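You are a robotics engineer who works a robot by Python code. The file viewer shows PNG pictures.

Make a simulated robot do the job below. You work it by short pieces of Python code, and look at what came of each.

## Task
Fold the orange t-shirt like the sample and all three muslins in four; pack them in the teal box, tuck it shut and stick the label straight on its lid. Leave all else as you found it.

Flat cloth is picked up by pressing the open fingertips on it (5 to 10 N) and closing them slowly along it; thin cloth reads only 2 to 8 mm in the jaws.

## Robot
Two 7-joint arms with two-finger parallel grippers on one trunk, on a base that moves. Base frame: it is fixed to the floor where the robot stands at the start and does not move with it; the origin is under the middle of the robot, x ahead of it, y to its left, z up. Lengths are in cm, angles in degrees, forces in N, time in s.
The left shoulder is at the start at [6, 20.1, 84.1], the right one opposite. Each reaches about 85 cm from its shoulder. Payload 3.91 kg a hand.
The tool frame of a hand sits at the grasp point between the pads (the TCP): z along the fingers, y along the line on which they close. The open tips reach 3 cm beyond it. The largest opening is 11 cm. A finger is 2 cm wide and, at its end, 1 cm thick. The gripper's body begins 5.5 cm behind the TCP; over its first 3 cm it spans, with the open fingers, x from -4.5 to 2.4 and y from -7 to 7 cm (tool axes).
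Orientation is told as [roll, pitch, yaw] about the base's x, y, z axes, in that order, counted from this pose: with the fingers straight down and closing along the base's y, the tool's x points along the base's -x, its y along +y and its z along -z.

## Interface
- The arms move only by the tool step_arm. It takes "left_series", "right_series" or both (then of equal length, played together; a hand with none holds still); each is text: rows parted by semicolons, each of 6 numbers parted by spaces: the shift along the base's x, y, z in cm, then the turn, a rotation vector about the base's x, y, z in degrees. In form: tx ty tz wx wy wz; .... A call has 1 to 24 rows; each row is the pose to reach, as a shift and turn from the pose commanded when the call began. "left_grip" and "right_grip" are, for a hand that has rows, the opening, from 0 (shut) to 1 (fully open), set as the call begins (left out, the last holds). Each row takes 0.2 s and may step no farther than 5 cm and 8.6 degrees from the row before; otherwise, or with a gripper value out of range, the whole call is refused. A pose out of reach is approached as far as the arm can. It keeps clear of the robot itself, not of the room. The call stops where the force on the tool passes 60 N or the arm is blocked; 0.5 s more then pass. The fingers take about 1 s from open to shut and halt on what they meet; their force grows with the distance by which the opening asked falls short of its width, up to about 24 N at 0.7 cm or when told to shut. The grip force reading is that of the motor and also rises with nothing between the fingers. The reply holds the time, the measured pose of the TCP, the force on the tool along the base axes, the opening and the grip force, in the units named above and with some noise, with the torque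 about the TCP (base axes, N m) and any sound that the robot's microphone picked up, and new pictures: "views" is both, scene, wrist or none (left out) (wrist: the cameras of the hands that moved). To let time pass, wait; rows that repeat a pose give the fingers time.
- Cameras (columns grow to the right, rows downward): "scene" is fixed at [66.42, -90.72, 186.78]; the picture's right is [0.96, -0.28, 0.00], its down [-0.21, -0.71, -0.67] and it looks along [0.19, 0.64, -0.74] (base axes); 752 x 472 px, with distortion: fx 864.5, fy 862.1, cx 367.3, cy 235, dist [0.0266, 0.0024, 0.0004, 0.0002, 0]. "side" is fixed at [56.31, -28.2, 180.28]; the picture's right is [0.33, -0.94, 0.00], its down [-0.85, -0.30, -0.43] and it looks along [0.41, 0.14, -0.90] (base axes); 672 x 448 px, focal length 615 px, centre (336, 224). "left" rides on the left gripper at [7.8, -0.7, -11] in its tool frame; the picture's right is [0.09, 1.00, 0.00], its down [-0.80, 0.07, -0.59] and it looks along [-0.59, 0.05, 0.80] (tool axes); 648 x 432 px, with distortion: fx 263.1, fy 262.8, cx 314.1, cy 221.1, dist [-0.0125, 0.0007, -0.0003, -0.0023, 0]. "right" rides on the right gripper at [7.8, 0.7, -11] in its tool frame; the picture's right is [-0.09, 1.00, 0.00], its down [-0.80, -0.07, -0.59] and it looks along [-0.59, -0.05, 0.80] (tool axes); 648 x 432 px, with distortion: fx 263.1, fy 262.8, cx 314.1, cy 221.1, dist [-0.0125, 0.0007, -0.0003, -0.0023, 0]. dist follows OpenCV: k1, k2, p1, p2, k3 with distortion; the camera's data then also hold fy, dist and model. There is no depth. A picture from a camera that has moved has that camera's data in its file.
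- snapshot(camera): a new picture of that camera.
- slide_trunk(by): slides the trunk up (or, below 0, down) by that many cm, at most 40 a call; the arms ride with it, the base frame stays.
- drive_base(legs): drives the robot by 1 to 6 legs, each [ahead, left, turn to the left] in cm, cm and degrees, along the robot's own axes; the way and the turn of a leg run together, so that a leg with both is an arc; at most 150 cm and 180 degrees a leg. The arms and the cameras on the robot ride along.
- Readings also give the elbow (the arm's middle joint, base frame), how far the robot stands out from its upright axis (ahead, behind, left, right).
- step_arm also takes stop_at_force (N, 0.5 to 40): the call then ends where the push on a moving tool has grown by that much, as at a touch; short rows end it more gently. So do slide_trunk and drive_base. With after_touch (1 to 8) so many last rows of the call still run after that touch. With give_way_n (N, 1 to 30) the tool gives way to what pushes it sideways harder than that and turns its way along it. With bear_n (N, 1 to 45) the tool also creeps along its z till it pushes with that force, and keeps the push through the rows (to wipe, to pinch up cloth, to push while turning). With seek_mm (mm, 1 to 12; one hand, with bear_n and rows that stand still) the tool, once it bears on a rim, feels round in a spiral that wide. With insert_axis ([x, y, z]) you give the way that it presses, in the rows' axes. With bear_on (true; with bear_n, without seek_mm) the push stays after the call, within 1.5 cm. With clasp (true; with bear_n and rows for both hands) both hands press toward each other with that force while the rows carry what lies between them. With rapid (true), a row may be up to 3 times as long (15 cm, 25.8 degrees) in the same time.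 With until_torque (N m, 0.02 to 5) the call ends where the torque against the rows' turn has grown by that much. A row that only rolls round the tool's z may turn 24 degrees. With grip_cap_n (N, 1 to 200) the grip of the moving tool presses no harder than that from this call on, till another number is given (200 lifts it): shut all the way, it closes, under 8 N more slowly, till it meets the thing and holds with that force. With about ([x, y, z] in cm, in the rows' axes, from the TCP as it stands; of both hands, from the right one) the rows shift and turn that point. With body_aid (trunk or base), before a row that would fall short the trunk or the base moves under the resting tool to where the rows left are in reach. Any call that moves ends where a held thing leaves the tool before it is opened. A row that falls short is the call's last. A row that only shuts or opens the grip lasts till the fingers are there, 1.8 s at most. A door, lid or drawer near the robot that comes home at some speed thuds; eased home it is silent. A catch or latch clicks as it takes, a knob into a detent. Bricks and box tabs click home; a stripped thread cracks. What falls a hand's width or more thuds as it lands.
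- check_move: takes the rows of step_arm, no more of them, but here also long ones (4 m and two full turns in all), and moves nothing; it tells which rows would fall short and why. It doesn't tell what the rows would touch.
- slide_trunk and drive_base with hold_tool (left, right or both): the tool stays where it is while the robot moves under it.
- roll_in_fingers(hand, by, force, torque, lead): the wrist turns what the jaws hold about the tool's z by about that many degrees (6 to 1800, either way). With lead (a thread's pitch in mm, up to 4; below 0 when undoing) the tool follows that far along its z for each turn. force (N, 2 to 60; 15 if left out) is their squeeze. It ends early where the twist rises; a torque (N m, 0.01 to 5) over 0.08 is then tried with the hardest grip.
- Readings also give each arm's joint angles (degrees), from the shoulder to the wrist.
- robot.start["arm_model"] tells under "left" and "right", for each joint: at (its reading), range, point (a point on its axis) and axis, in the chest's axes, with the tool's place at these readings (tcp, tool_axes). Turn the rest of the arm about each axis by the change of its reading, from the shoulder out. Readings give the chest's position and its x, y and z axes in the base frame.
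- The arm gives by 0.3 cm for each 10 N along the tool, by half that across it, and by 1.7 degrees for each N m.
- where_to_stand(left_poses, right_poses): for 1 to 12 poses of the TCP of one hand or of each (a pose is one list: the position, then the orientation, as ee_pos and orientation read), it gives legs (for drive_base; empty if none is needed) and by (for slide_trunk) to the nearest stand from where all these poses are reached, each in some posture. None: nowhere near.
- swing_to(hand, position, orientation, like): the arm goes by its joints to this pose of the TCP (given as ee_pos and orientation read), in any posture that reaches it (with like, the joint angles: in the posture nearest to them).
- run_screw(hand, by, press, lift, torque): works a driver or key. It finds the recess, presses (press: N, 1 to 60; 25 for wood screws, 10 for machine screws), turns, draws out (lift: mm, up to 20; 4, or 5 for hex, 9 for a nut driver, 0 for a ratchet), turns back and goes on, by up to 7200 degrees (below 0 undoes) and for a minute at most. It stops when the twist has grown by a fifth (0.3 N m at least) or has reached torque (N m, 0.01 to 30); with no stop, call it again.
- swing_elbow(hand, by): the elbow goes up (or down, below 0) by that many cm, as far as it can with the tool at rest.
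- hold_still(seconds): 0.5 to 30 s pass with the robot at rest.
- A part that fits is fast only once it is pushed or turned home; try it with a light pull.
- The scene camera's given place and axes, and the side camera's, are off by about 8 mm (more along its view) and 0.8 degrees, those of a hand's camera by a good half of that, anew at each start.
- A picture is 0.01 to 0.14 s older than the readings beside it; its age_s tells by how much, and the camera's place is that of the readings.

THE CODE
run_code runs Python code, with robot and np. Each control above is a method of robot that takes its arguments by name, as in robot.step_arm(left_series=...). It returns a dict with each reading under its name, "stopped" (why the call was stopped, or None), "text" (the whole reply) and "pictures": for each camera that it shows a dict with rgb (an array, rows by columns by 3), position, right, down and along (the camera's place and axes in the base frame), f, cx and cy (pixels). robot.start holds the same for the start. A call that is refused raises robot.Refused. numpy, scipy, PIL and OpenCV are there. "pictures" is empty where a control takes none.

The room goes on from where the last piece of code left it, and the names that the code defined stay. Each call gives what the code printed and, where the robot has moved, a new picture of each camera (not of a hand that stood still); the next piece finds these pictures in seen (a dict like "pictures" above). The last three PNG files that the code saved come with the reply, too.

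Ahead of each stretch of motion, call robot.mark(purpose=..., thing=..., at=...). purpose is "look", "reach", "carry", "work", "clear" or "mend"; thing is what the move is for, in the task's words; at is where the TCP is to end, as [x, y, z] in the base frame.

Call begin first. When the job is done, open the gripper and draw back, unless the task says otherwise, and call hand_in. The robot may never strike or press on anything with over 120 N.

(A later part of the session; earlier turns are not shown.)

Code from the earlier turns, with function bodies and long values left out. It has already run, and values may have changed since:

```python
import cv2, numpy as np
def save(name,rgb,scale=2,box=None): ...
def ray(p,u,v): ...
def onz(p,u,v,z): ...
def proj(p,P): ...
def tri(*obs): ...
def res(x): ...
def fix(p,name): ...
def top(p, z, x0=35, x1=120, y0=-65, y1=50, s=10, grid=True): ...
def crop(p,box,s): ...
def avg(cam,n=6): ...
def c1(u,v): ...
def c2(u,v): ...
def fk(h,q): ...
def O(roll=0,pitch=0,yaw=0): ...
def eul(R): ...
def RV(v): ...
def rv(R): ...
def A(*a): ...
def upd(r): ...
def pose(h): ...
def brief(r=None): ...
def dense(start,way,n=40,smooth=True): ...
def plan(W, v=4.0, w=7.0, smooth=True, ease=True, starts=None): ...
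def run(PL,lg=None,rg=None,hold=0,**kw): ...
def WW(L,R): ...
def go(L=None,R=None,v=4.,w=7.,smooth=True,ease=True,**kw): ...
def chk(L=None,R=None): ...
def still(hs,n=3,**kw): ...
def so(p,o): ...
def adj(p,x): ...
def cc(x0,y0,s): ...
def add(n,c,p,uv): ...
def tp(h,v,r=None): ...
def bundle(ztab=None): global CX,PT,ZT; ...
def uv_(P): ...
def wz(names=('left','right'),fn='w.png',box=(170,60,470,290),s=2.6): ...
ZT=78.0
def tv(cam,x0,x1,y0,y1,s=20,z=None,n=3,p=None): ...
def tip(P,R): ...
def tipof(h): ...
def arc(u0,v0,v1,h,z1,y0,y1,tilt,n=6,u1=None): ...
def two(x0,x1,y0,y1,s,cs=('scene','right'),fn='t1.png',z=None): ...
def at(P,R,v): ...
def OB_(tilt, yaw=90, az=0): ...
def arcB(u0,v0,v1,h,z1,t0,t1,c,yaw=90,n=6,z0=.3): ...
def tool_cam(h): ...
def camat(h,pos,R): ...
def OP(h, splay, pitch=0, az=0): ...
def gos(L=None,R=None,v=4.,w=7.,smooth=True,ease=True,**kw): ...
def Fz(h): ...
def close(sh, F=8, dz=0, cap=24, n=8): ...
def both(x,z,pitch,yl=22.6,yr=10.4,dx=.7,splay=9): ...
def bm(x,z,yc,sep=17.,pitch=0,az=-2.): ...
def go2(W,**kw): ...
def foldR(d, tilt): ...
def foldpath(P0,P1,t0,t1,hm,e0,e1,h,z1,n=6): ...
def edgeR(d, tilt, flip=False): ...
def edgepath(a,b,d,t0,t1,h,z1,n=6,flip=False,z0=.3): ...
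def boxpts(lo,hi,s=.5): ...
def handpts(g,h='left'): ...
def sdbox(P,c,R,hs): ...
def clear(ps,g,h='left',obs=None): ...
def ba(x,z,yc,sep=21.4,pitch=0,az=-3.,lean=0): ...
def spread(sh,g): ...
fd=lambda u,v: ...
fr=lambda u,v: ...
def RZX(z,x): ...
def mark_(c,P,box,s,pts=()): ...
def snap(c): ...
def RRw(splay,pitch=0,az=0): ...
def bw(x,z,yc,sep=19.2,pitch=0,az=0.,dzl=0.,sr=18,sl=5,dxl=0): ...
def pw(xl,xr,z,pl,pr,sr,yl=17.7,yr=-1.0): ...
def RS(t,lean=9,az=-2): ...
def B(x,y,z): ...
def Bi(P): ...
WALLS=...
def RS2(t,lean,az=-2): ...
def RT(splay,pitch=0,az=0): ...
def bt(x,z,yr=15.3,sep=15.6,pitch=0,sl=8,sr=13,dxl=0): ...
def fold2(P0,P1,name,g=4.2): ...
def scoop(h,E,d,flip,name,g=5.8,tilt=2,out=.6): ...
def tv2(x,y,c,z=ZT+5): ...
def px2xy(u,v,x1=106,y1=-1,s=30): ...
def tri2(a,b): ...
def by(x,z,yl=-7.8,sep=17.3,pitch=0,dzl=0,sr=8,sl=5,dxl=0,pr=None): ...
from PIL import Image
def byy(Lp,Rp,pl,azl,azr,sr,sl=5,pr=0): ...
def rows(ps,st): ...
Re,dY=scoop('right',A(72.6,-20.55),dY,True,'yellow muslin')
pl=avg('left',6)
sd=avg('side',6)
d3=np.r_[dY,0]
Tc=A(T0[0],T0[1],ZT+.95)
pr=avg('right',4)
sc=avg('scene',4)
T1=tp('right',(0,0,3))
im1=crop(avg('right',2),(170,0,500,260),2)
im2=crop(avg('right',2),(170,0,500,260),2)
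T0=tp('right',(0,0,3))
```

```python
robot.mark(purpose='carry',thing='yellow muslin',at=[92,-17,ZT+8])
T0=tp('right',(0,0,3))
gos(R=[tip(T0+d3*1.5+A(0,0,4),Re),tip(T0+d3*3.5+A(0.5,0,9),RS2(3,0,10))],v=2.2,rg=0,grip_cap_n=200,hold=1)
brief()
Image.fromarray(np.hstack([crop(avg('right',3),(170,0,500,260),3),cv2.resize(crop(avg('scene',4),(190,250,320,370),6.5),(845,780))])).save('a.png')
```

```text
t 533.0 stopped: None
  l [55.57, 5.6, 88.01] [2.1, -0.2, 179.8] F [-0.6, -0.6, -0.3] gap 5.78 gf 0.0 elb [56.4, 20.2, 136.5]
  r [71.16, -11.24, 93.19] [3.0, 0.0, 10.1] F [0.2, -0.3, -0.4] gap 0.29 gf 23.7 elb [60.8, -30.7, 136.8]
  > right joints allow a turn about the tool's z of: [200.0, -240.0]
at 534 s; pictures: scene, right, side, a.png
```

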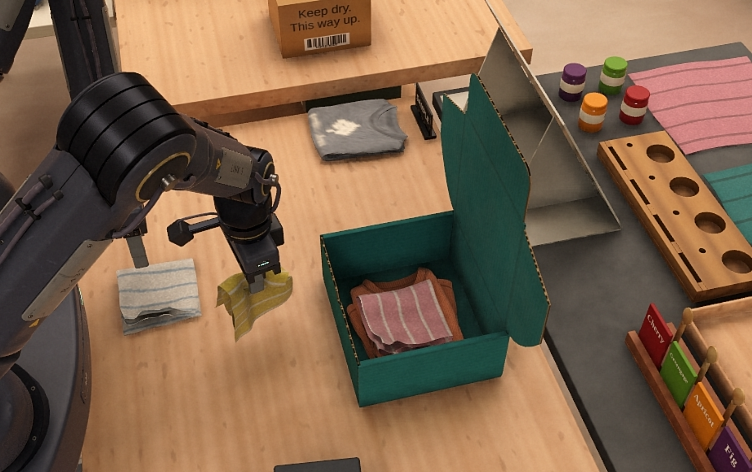

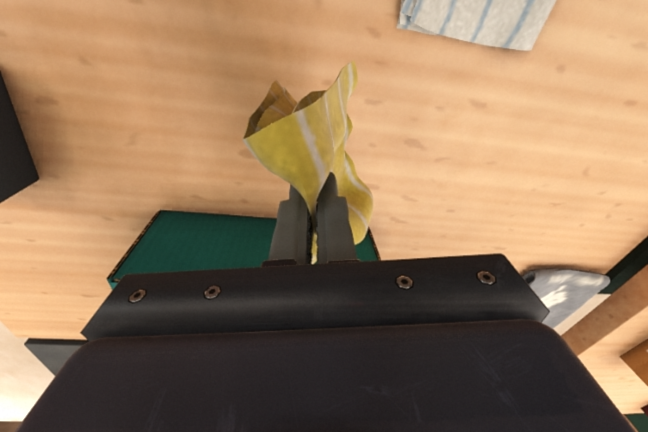

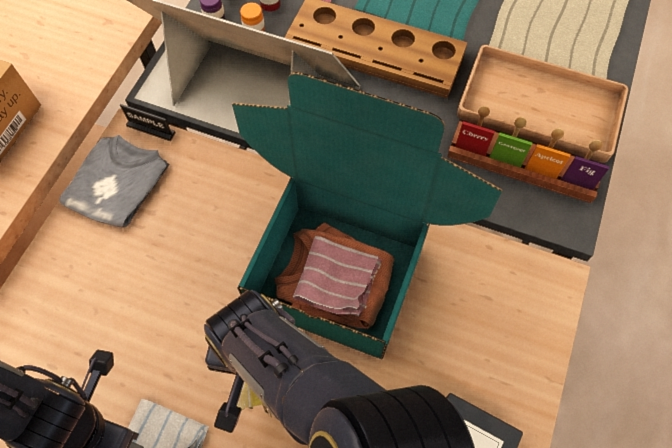

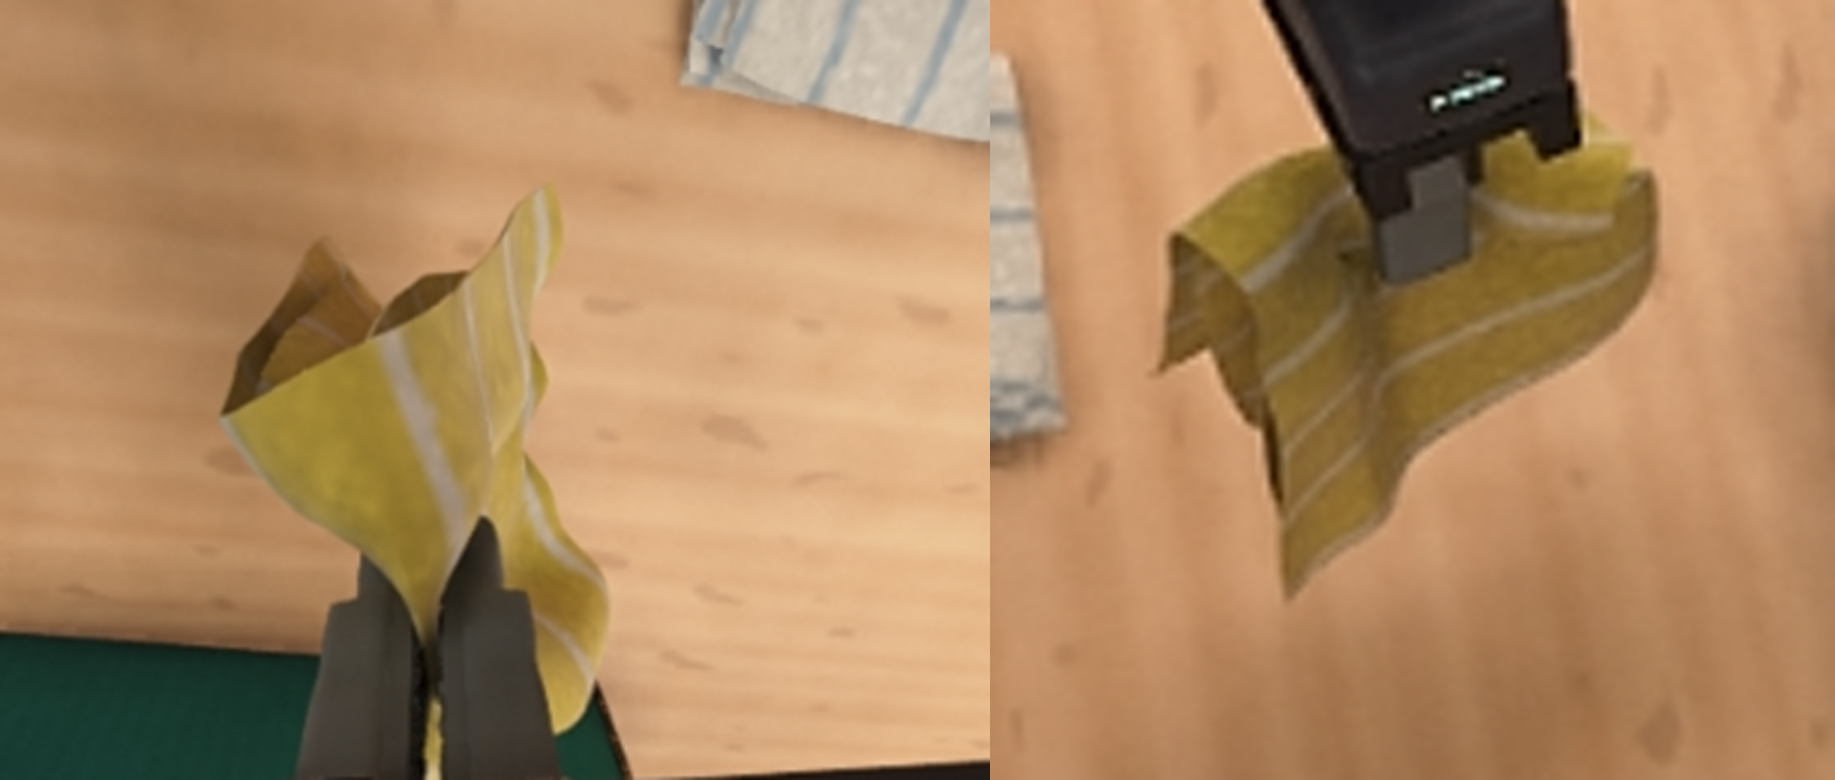

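```python
Wc=[tip((77,-2.5,ZT+16),RS2(6,2,5)),tip((85,2.5,ZT+17.5),RS2(10,6,0)),tip((92.6,2.0,ZT+17.5),RS2(14,8))]
Ws=[tip((92.9,y,ZT+z),RS2(t,l)) for y,z,t,l in[(-2.5,15.3,20,7),(-8,12.3,25,5),(-13,9.8,25,4),(-16,8,21,4),(-17.2,5.8,14,4)]]
print(clear(plan({'right':Wc+Ws})['right'],.3,'right',WALLS));chk(R=Wc+Ws)
gos(R=Wc,v=3.5)
gos(R=Ws,v=2.4,hold=1)
brief()
Image.fromarray(np.hstack([crop(avg('right',3),(170,0,500,260),3),cv2.resize(crop(avg('scene',4),(330,240,470,370),6),(840,780))])).save('a.png')
```

```text
{('body', 'rw'): 1.7}
every row is in reach
t 540.2 stopped: None
  l [55.57, 5.58, 88.02] [2.1, -0.2, 179.8] F [-0.7, -0.5, -0.1] gap 5.78 gf 0.1 elb [56.5, 20.3, 136.5]
  r [92.65, -17.88, 86.56] [14.4, -4.2, -2.1] F [0.4, 0.3, -0.5] gap 0.29 gf 24.1 elb [68.5, -36.5, 123.7]
  > right joints allow a turn about the tool's z of: [180.0, -210.0]
at 540 s; pictures: scene, right, side, a.png
```

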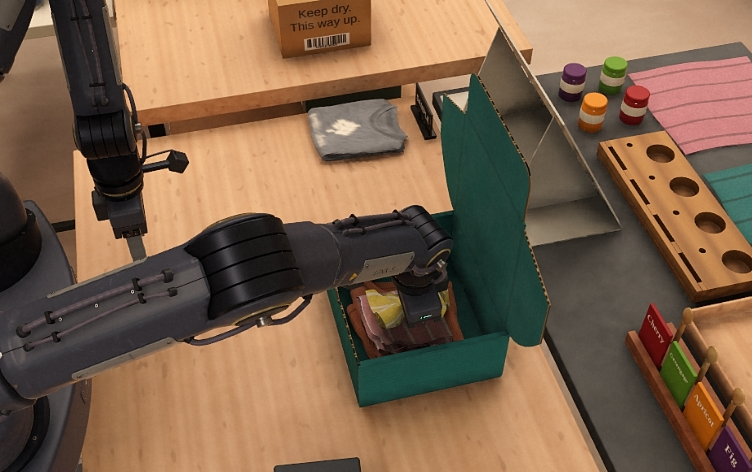

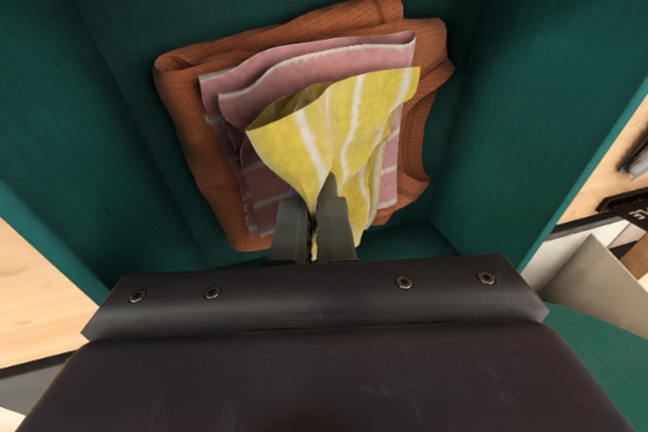

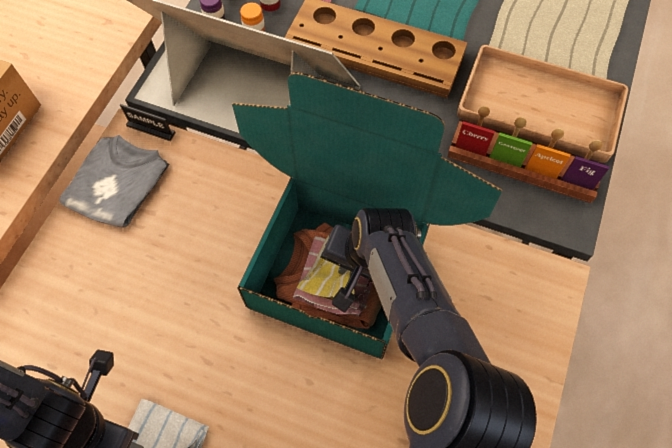

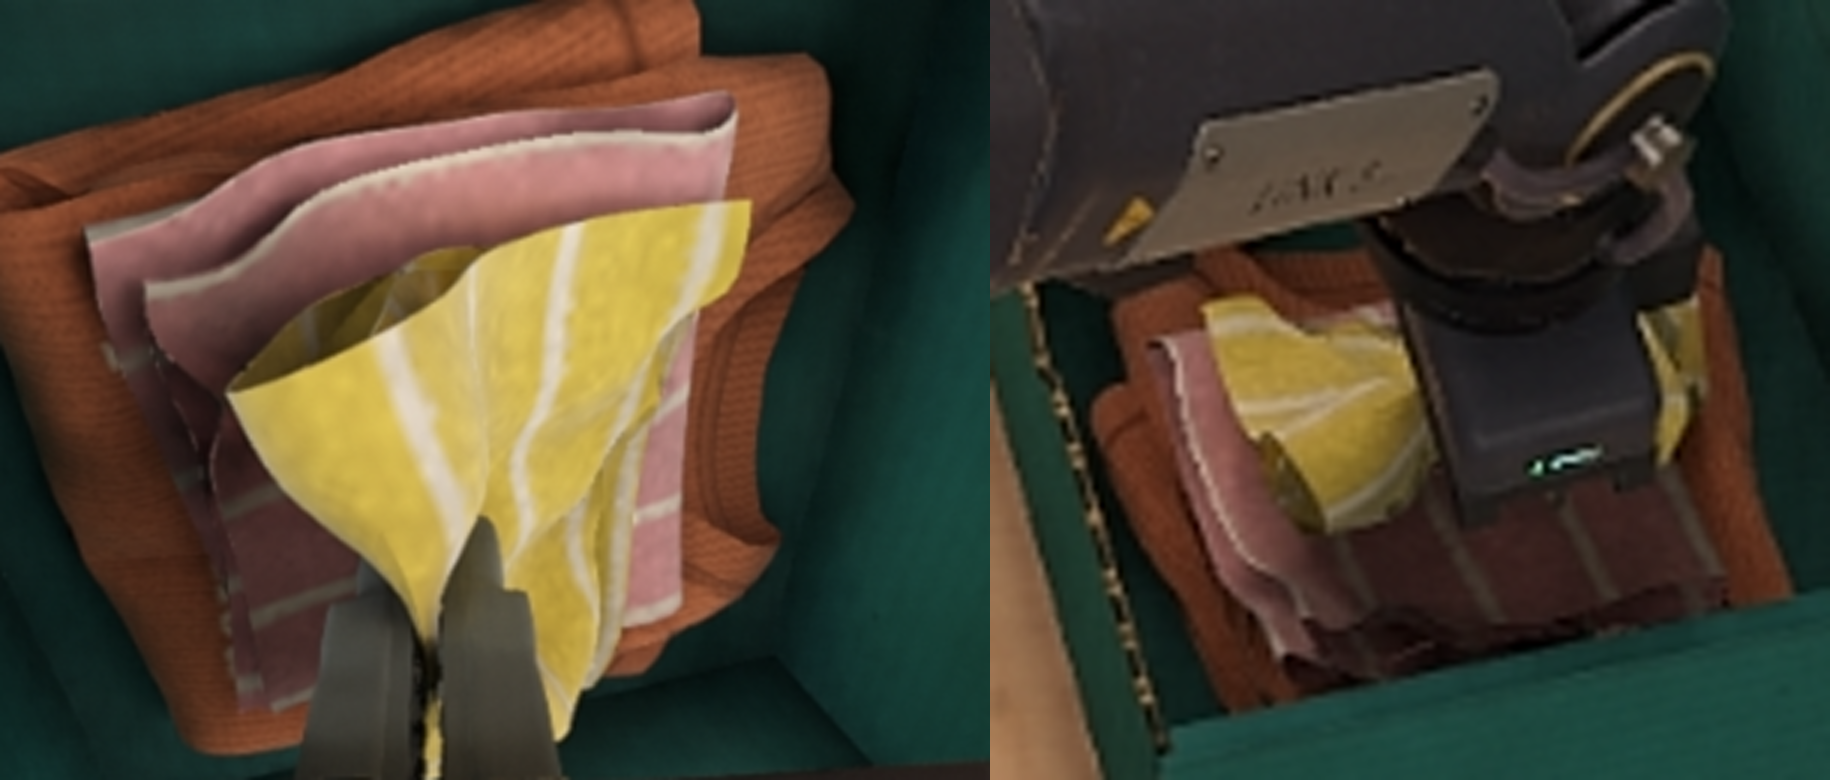

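```python
go(R=[tip((92.6,-18.0,ZT+4.6),RS2(12,4))],v=1.2);print(Fz('right'))
W1=[tip((92.55,-20.5,ZT+4.6),RS2(7,4))]
print(clear(W1,5.4,'right',WALLS))
go(R=W1,rg=5.4,v=.7,ease=False,hold=2)
im1=crop(avg('right',2),(130,0,500,260),2.4)
robot.mark(purpose='clear',thing='yellow muslin',at=[89,-19,ZT+17])
gos(R=[tip((92.4,-20.8,ZT+7.5),RS2(5,4)),tip((90.5,-19.5,ZT+13.5),RS2(3,4))],v=2.6)
brief()
P={c:avg(c,3) for c in('scene','right','side')}
Image.fromarray(np.hstack([im1,crop(P['right'],(130,0,500,260),2.4)])).save('a.png')
Image.fromarray(np.hstack([tv(c,81,105,-28,-2,s=26,z=ZT+4.3,p=P[c]) for c in('scene','right')])).save('t1.png')
```

```text
-0.2
{('fing', 'rw'): 1.1, ('body', 'rw'): 1.5}
t 543.7 stopped: None
  l [55.58, 5.59, 88.01] [2.1, -0.2, 179.8] F [-0.6, -0.6, -0.1] gap 5.78 gf 0.0 elb [56.5, 20.2, 136.5]
  r [90.34, -19.62, 94.39] [2.9, -3.9, -2.0] F [0.1, 0.1, 0.1] gap 5.38 gf 0.1 elb [65.7, -34.8, 130.61]
  > right joints allow a turn about the tool's z of: [180.0, -220.0]
at 544 s; pictures: scene, right, side, a.png, t1.png
```

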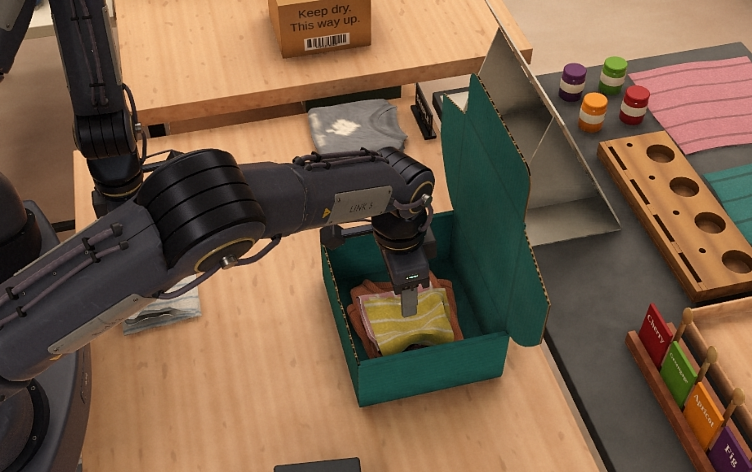

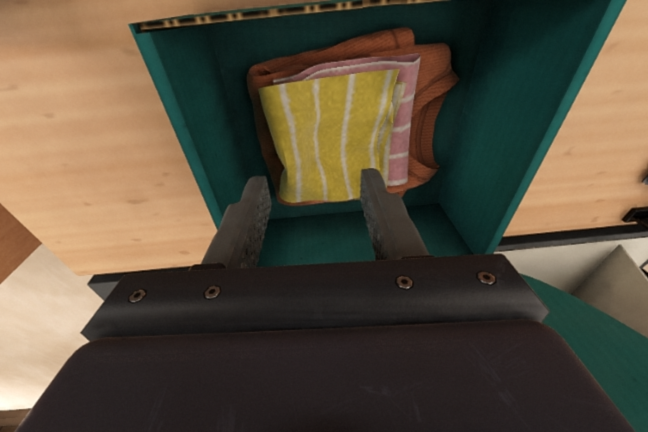

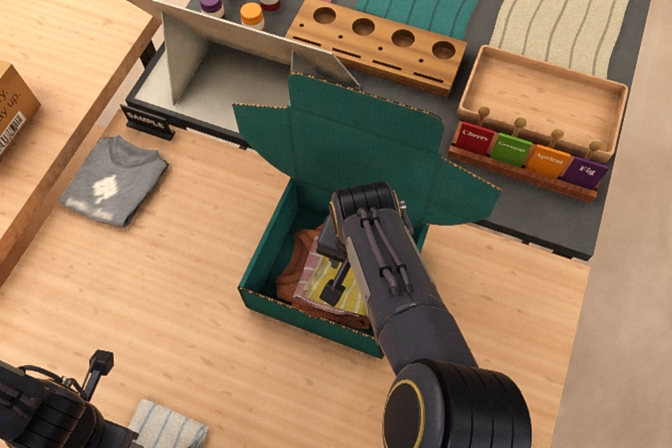

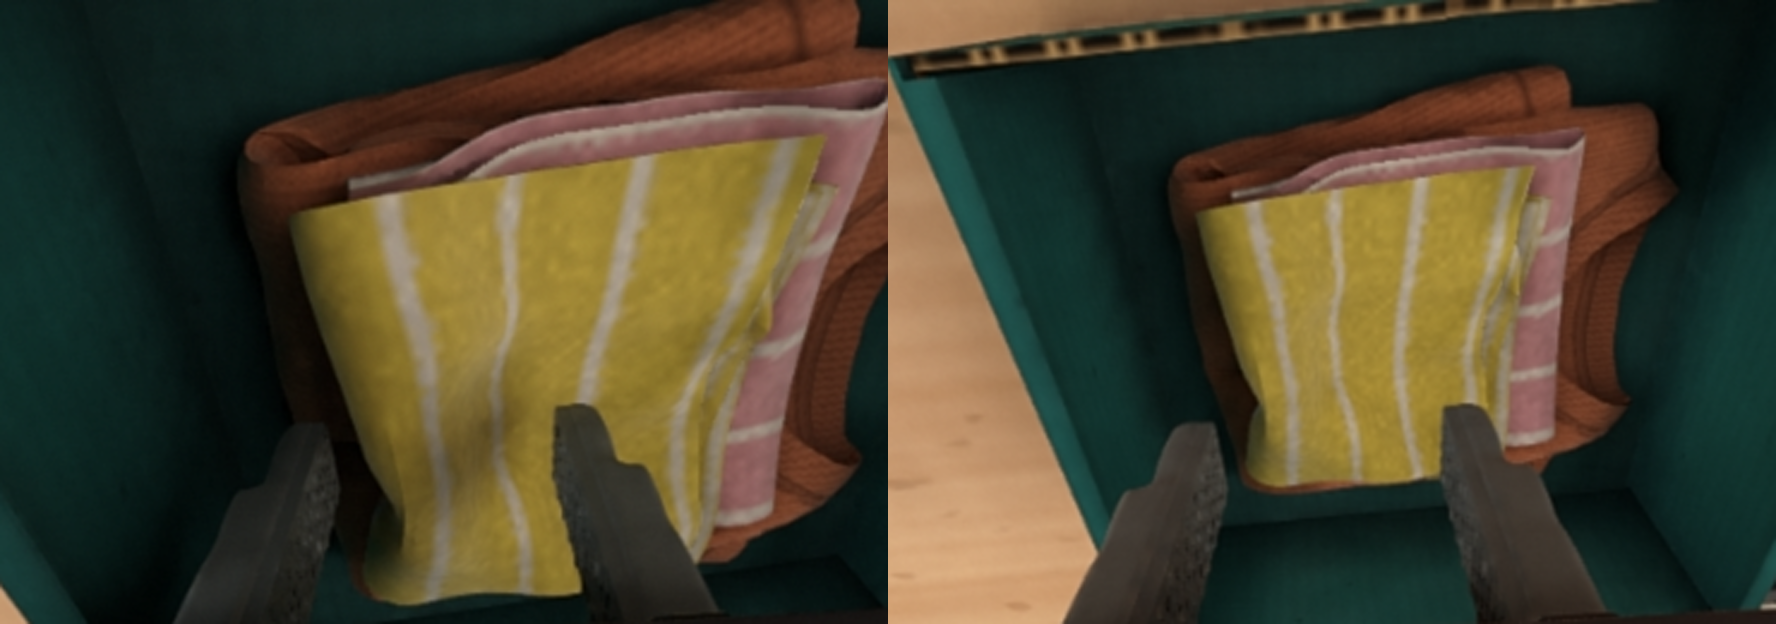

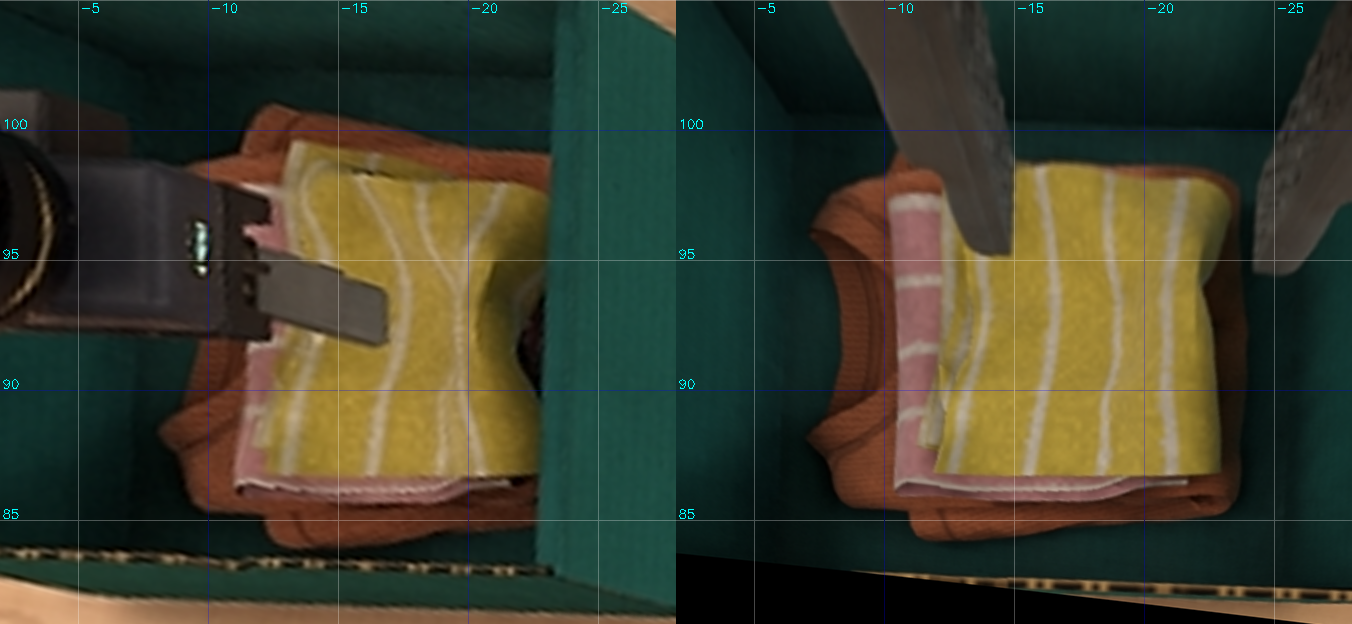

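```python
robot.mark(purpose='work',thing='yellow muslin, pat the fold flat',at=[92.8,-18.2,ZT+6.3])
Rb=RS2(1,3)
gos(R=[tip((92.9,-17.7,ZT+7.5),Rb),tip((93,-18.0,ZT+5),Rb),tip((93,-18.4,ZT+3.1),Rb)],v=2.2,hold=1);print(Fz('right'))
im1=crop(avg('right',2),(130,0,500,260),2.4)
robot.mark(purpose='clear',thing='yellow muslin',at=[84,-27,ZT+20])
gos(R=[tip((93,-18.4,ZT+6),Rb),tip((91,-19,ZT+13),Rb),tip((85,-26,ZT+17),RS2(5,3))],v=3.5)
brief()
P={c:avg(c,3) for c in('scene','right','side')}
Image.fromarray(np.hstack([im1,crop(P['right'],(230,0,600,260),2.4)])).save('a.png')
Image.fromarray(np.hstack([tv(c,81,105,-28,-2,s=24,z=ZT+4.3,p=P[c]) for c in('scene','side','right')])).save('t1.png')
```

```text
0.0
t 547.3 stopped: None
  l [55.56, 5.55, 88.02] [2.1, -0.2, 179.8] F [-0.7, -0.5, -0.1] gap 5.78 gf 0.0 elb [56.5, 20.2, 136.5]
  r [84.81, -26.24, 97.93] [4.8, -3.0, -2.2] F [0.3, 0.0, -0.4] gap 5.38 gf 0.0 elb [61.2, -40.7, 136.2]
  > right joints allow a turn about the tool's z of: [200.0, -220.0]
at 547 s; pictures: scene, right, side, a.png, t1.png
```

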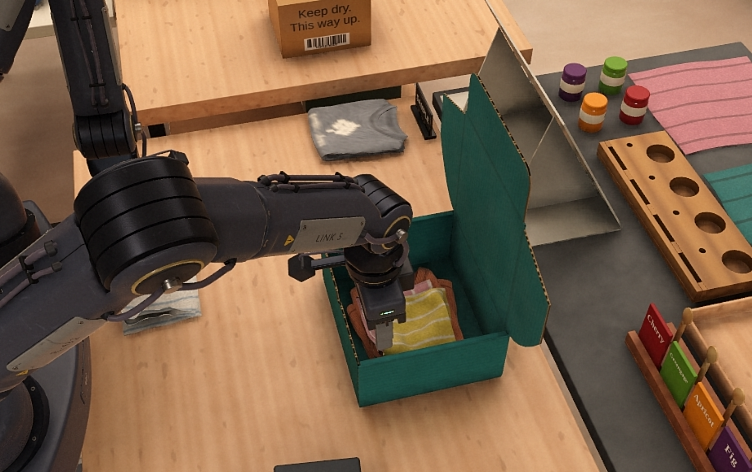

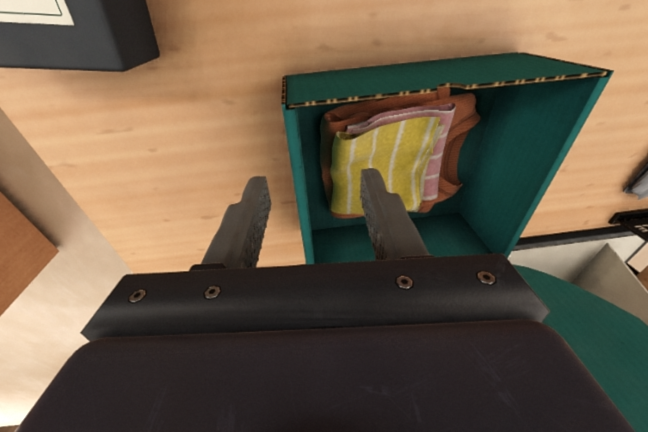

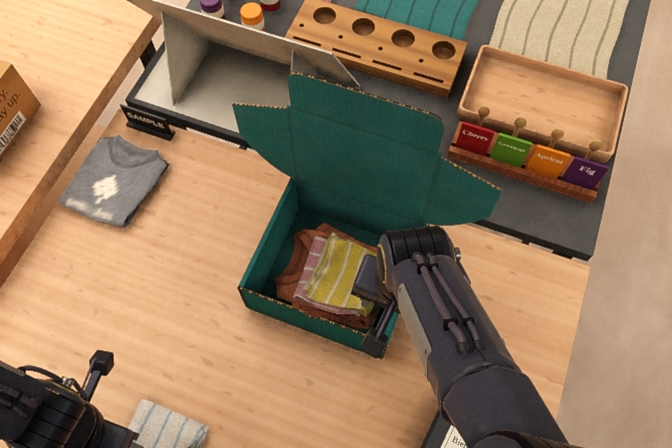

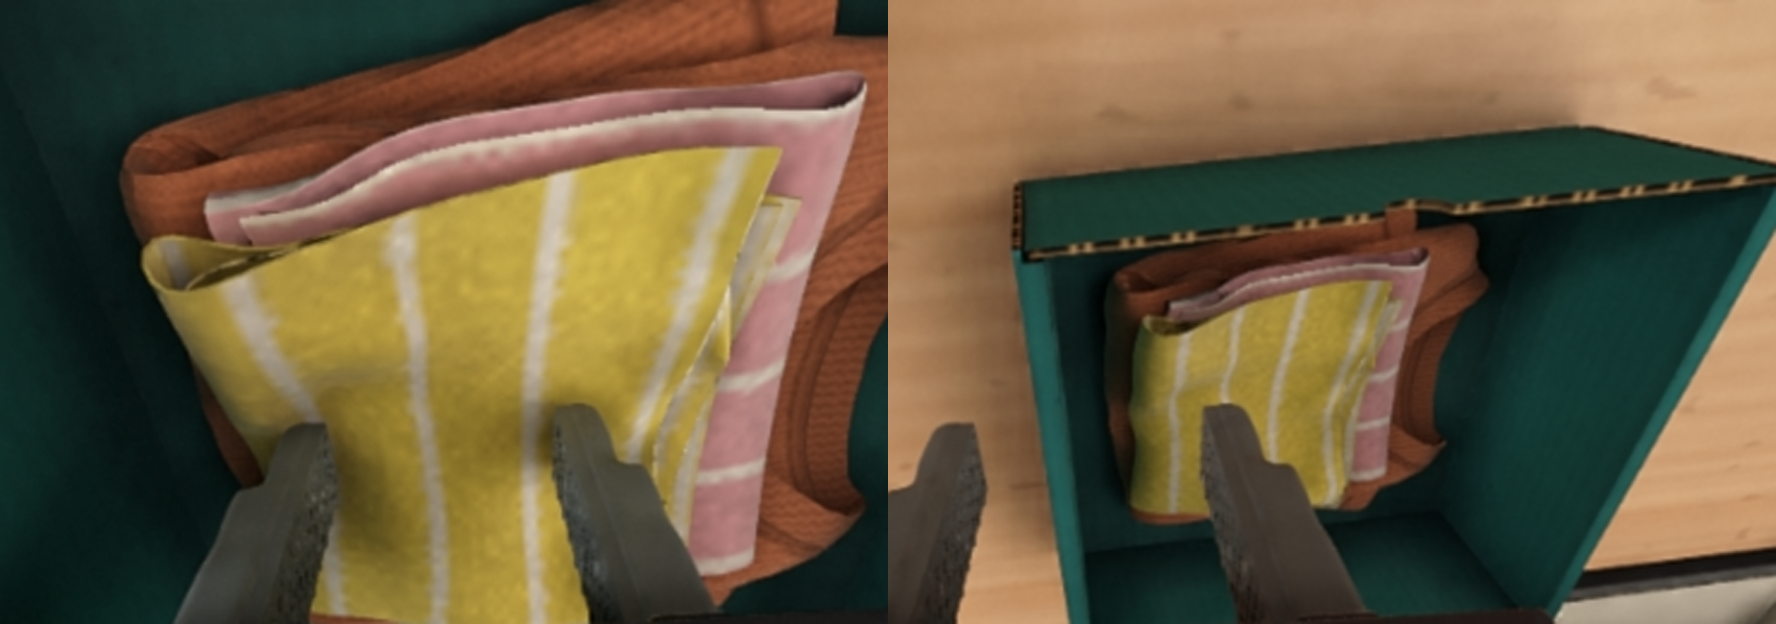

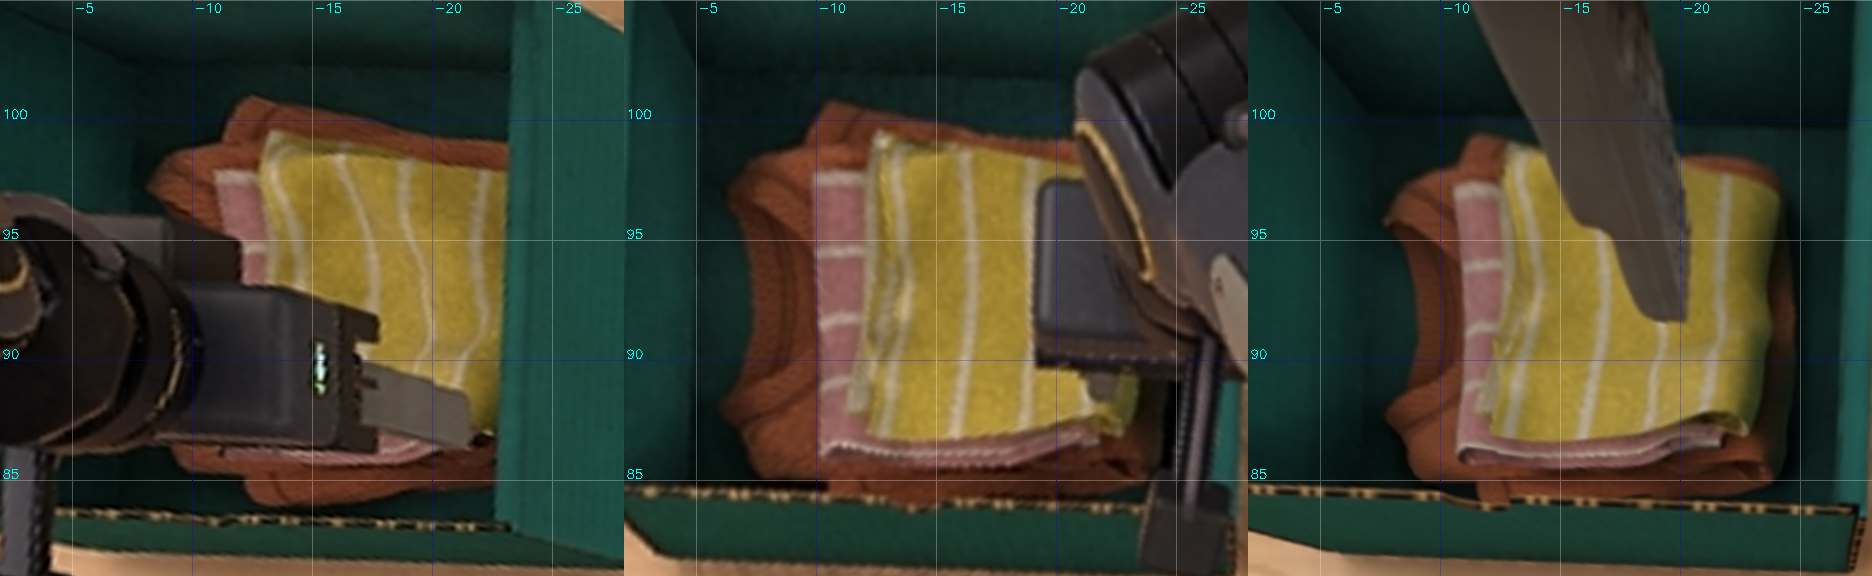

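```python
Image.fromarray(np.hstack([tv(c,47,68,-8,12,s=32,z=ZT+.7) for c in('left','scene')])).save('t1.png')
```

```text
at 547 s; pictures: t1.png
```

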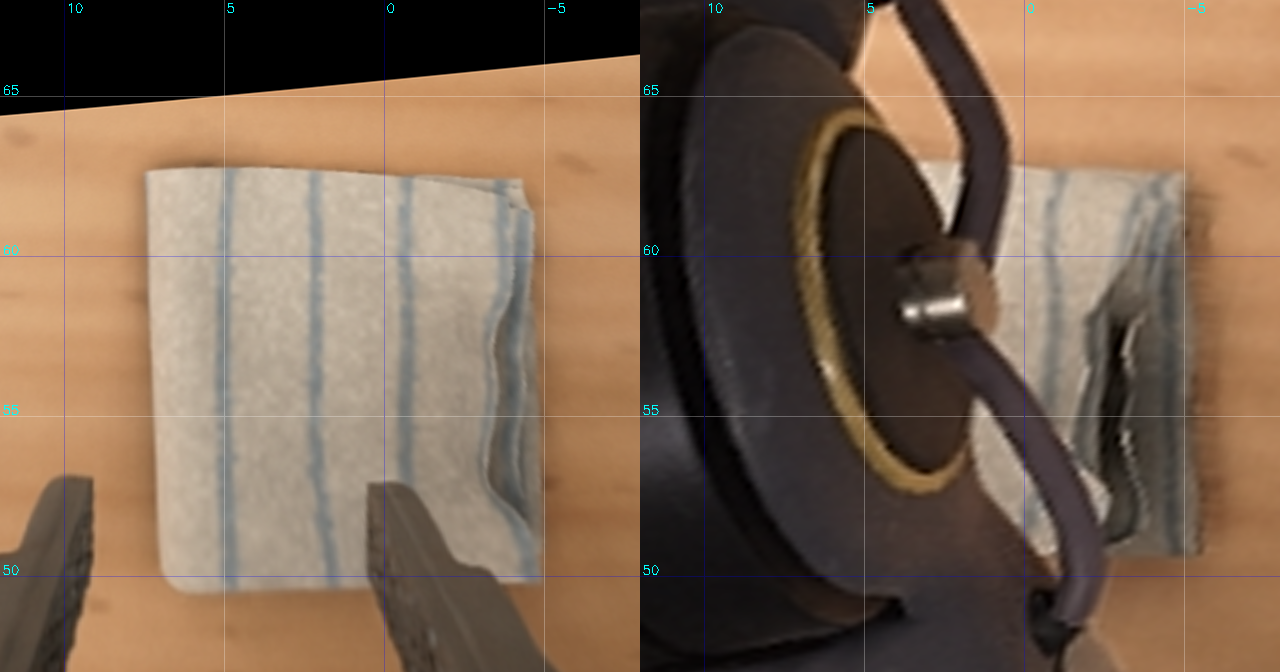

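```python
dW=A(.03,-1.);dW/=np.linalg.norm(dW);g=6.8;aW=A(55.7,7.25)+dW*(g/2-.6);Re=edgeR(dW,3,True)
robot.mark(purpose='reach',thing='white muslin',at=[aW[0],aW[1],ZT+3])
gos(L=[tip((*aW,ZT+3),Re),tip((*aW,ZT+.8),Re)],R=[tip((82.5,-34,ZT+20),RS2(7,3)),tip((80,-41,ZT+22),RS2(8,3))],lg=g,v=3.5)
go(L=[tip((*aW,ZT+.25),Re)],hold=1);print('press',Fz('left'))
if Fz('left')<2.5: go(L=[tip((*aW,ZT+.1),Re)],hold=1);print('press',Fz('left'))
im1=crop(avg('left',2),(150,0,480,260),2)
close({'left':dW*(g/2-.4)},F=6.5,n=10);brief()
im2=crop(avg('left',2),(150,0,480,260),2)
T0=tp('left',(0,0,3))
robot.mark(purpose='carry',thing='white muslin',at=[92,-17,ZT+9])
go(L=[tip(T0+A(0,0,3.2)+np.r_[dW,0]*.5,Re)],v=1.5,hold=2)
brief()
Image.fromarray(np.hstack([im1,im2,crop(avg('left',2),(150,0,480,260),2)])).save('a.png')
```

```text
press 0.3
press 7.5
t 552.1 stopped: None
  l [55.93, 1.6, 81.22] [3.1, -0.1, -178.5] F [-0.4, 0.0, 5.4] gap 0.5 gf 23.9 elb [63.3, 21.1, 125.8]
  r [79.82, -41.48, 102.93] [8.1, -2.9, -1.8] F [0.3, -0.1, -0.4] gap 5.38 gf 0.1 elb [52.7, -49.2, 140.2]
  > left joints allow a turn about the tool's z of: [130.0, -120.0]
t 553.4 stopped: None
  l [55.91, 1.09, 84.27] [3.1, -0.2, -178.0] F [-0.6, -0.5, -0.5] gap 0.5 gf 24.3 elb [62.1, 19.9, 129.7]
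  r [79.83, -41.47, 102.93] [8.1, -2.9, -1.8] F [0.3, -0.1, -0.4] gap 5.38 gf 0.1 elb [52.7, -49.2, 140.2]
  > left joints allow a turn about the tool's z of: [130.0, -120.0]
at 553 s; pictures: scene, right, left, side, a.png
```

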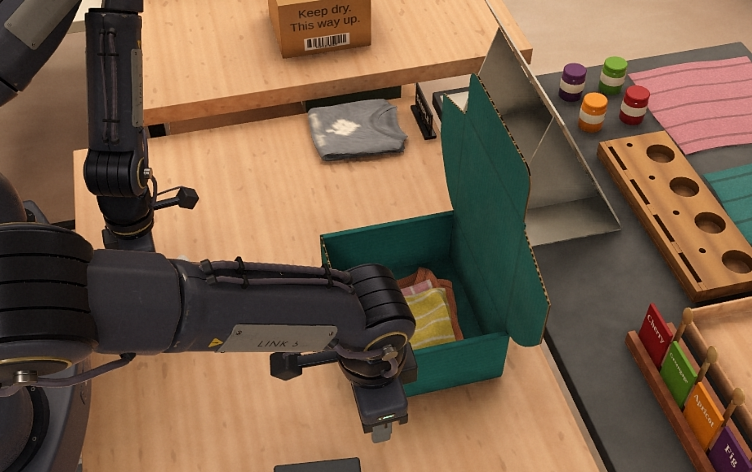

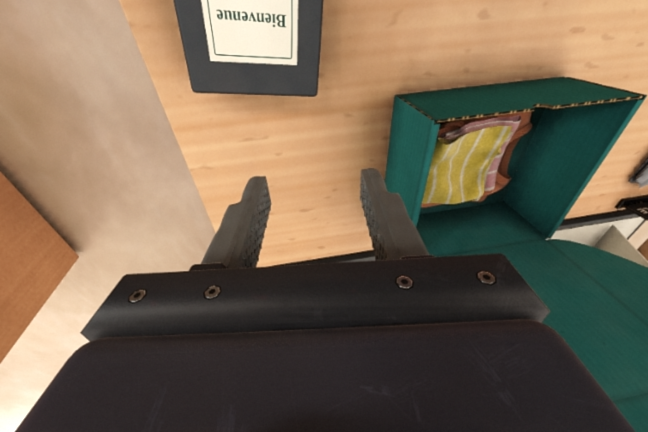

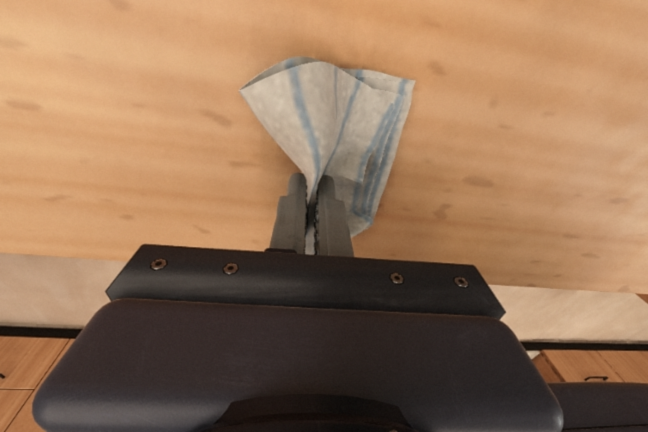

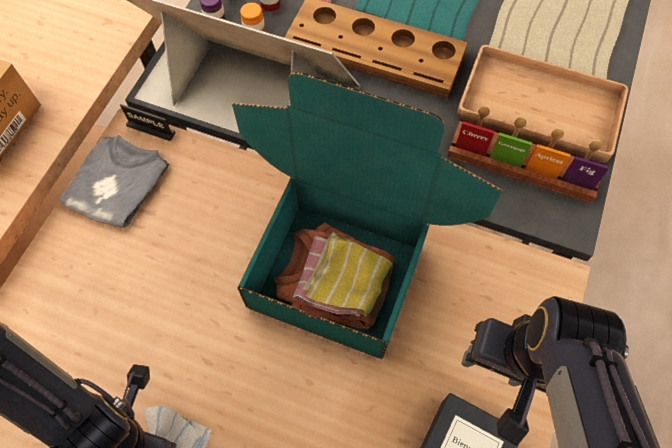

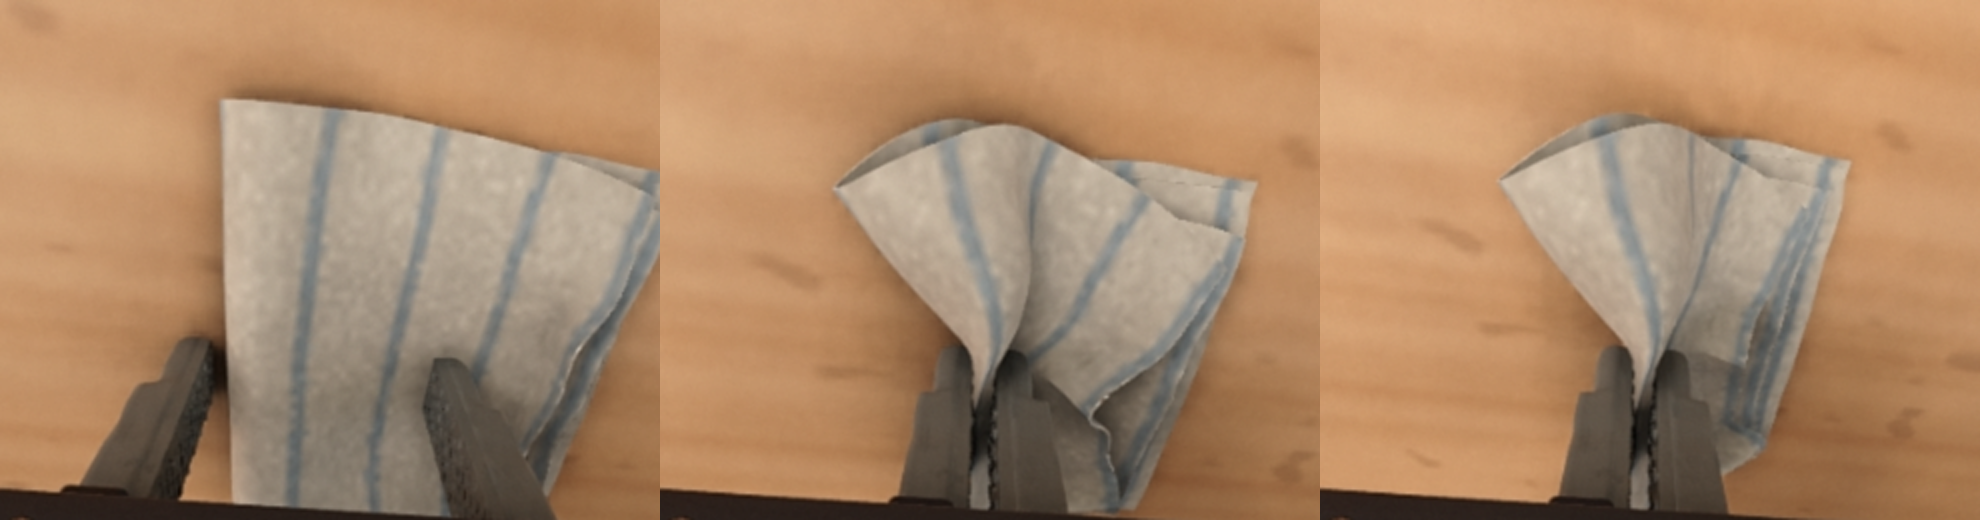

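```python
T0=tp('left',(0,0,3))
Wc=[tip(T0+A(1,-1.3,4.5),Re),tip((61,0.5,ZT+13),O(yaw=-155)),tip((72,3,ZT+16),O(yaw=-90)),tip((84,4,ZT+17),RS2(7,3,-28)),tip((92.8,2.0,ZT+16.8),RS2(14,7))]
Ws=[tip((93.1,y,ZT+z),RS2(t,l)) for y,z,t,l in[(-2.5,14.8,20,6),(-8,12.3,25,5),(-12,10.3,25,4),(-14.6,8.5,21,4),(-15.9,6.4,15,4)]]
print(clear(plan({'left':Wc+Ws})['left'],.5,'left',WALLS));chk(L=Wc+Ws)
gos(L=Wc,v=3,w=7,lg=0,grip_cap_n=200,hold=1)
brief()
Image.fromarray(np.hstack([crop(avg('left',3),(170,0,500,260),3),cv2.resize(crop(avg('scene',4),(310,130,450,260),6),(840,780))])).save('a.png')
```

```text
{('body', 'rw'): 2.7}
every row is in reach
t 561.0 stopped: None
  l [92.48, 1.38, 97.64] [14.1, -6.8, -2.2] F [-0.8, 0.1, 0.1] gap 0.48 gf 24.0 elb [64.0, 5.2, 133.1]
  r [79.83, -41.5, 102.92] [8.2, -2.9, -1.8] F [0.3, -0.1, -0.3] gap 5.38 gf 0.2 elb [52.6, -49.2, 140.2]
  > left joints allow a turn about the tool's z of: [210.0, -190.0]
at 562 s; pictures: scene, left, side, a.png
```

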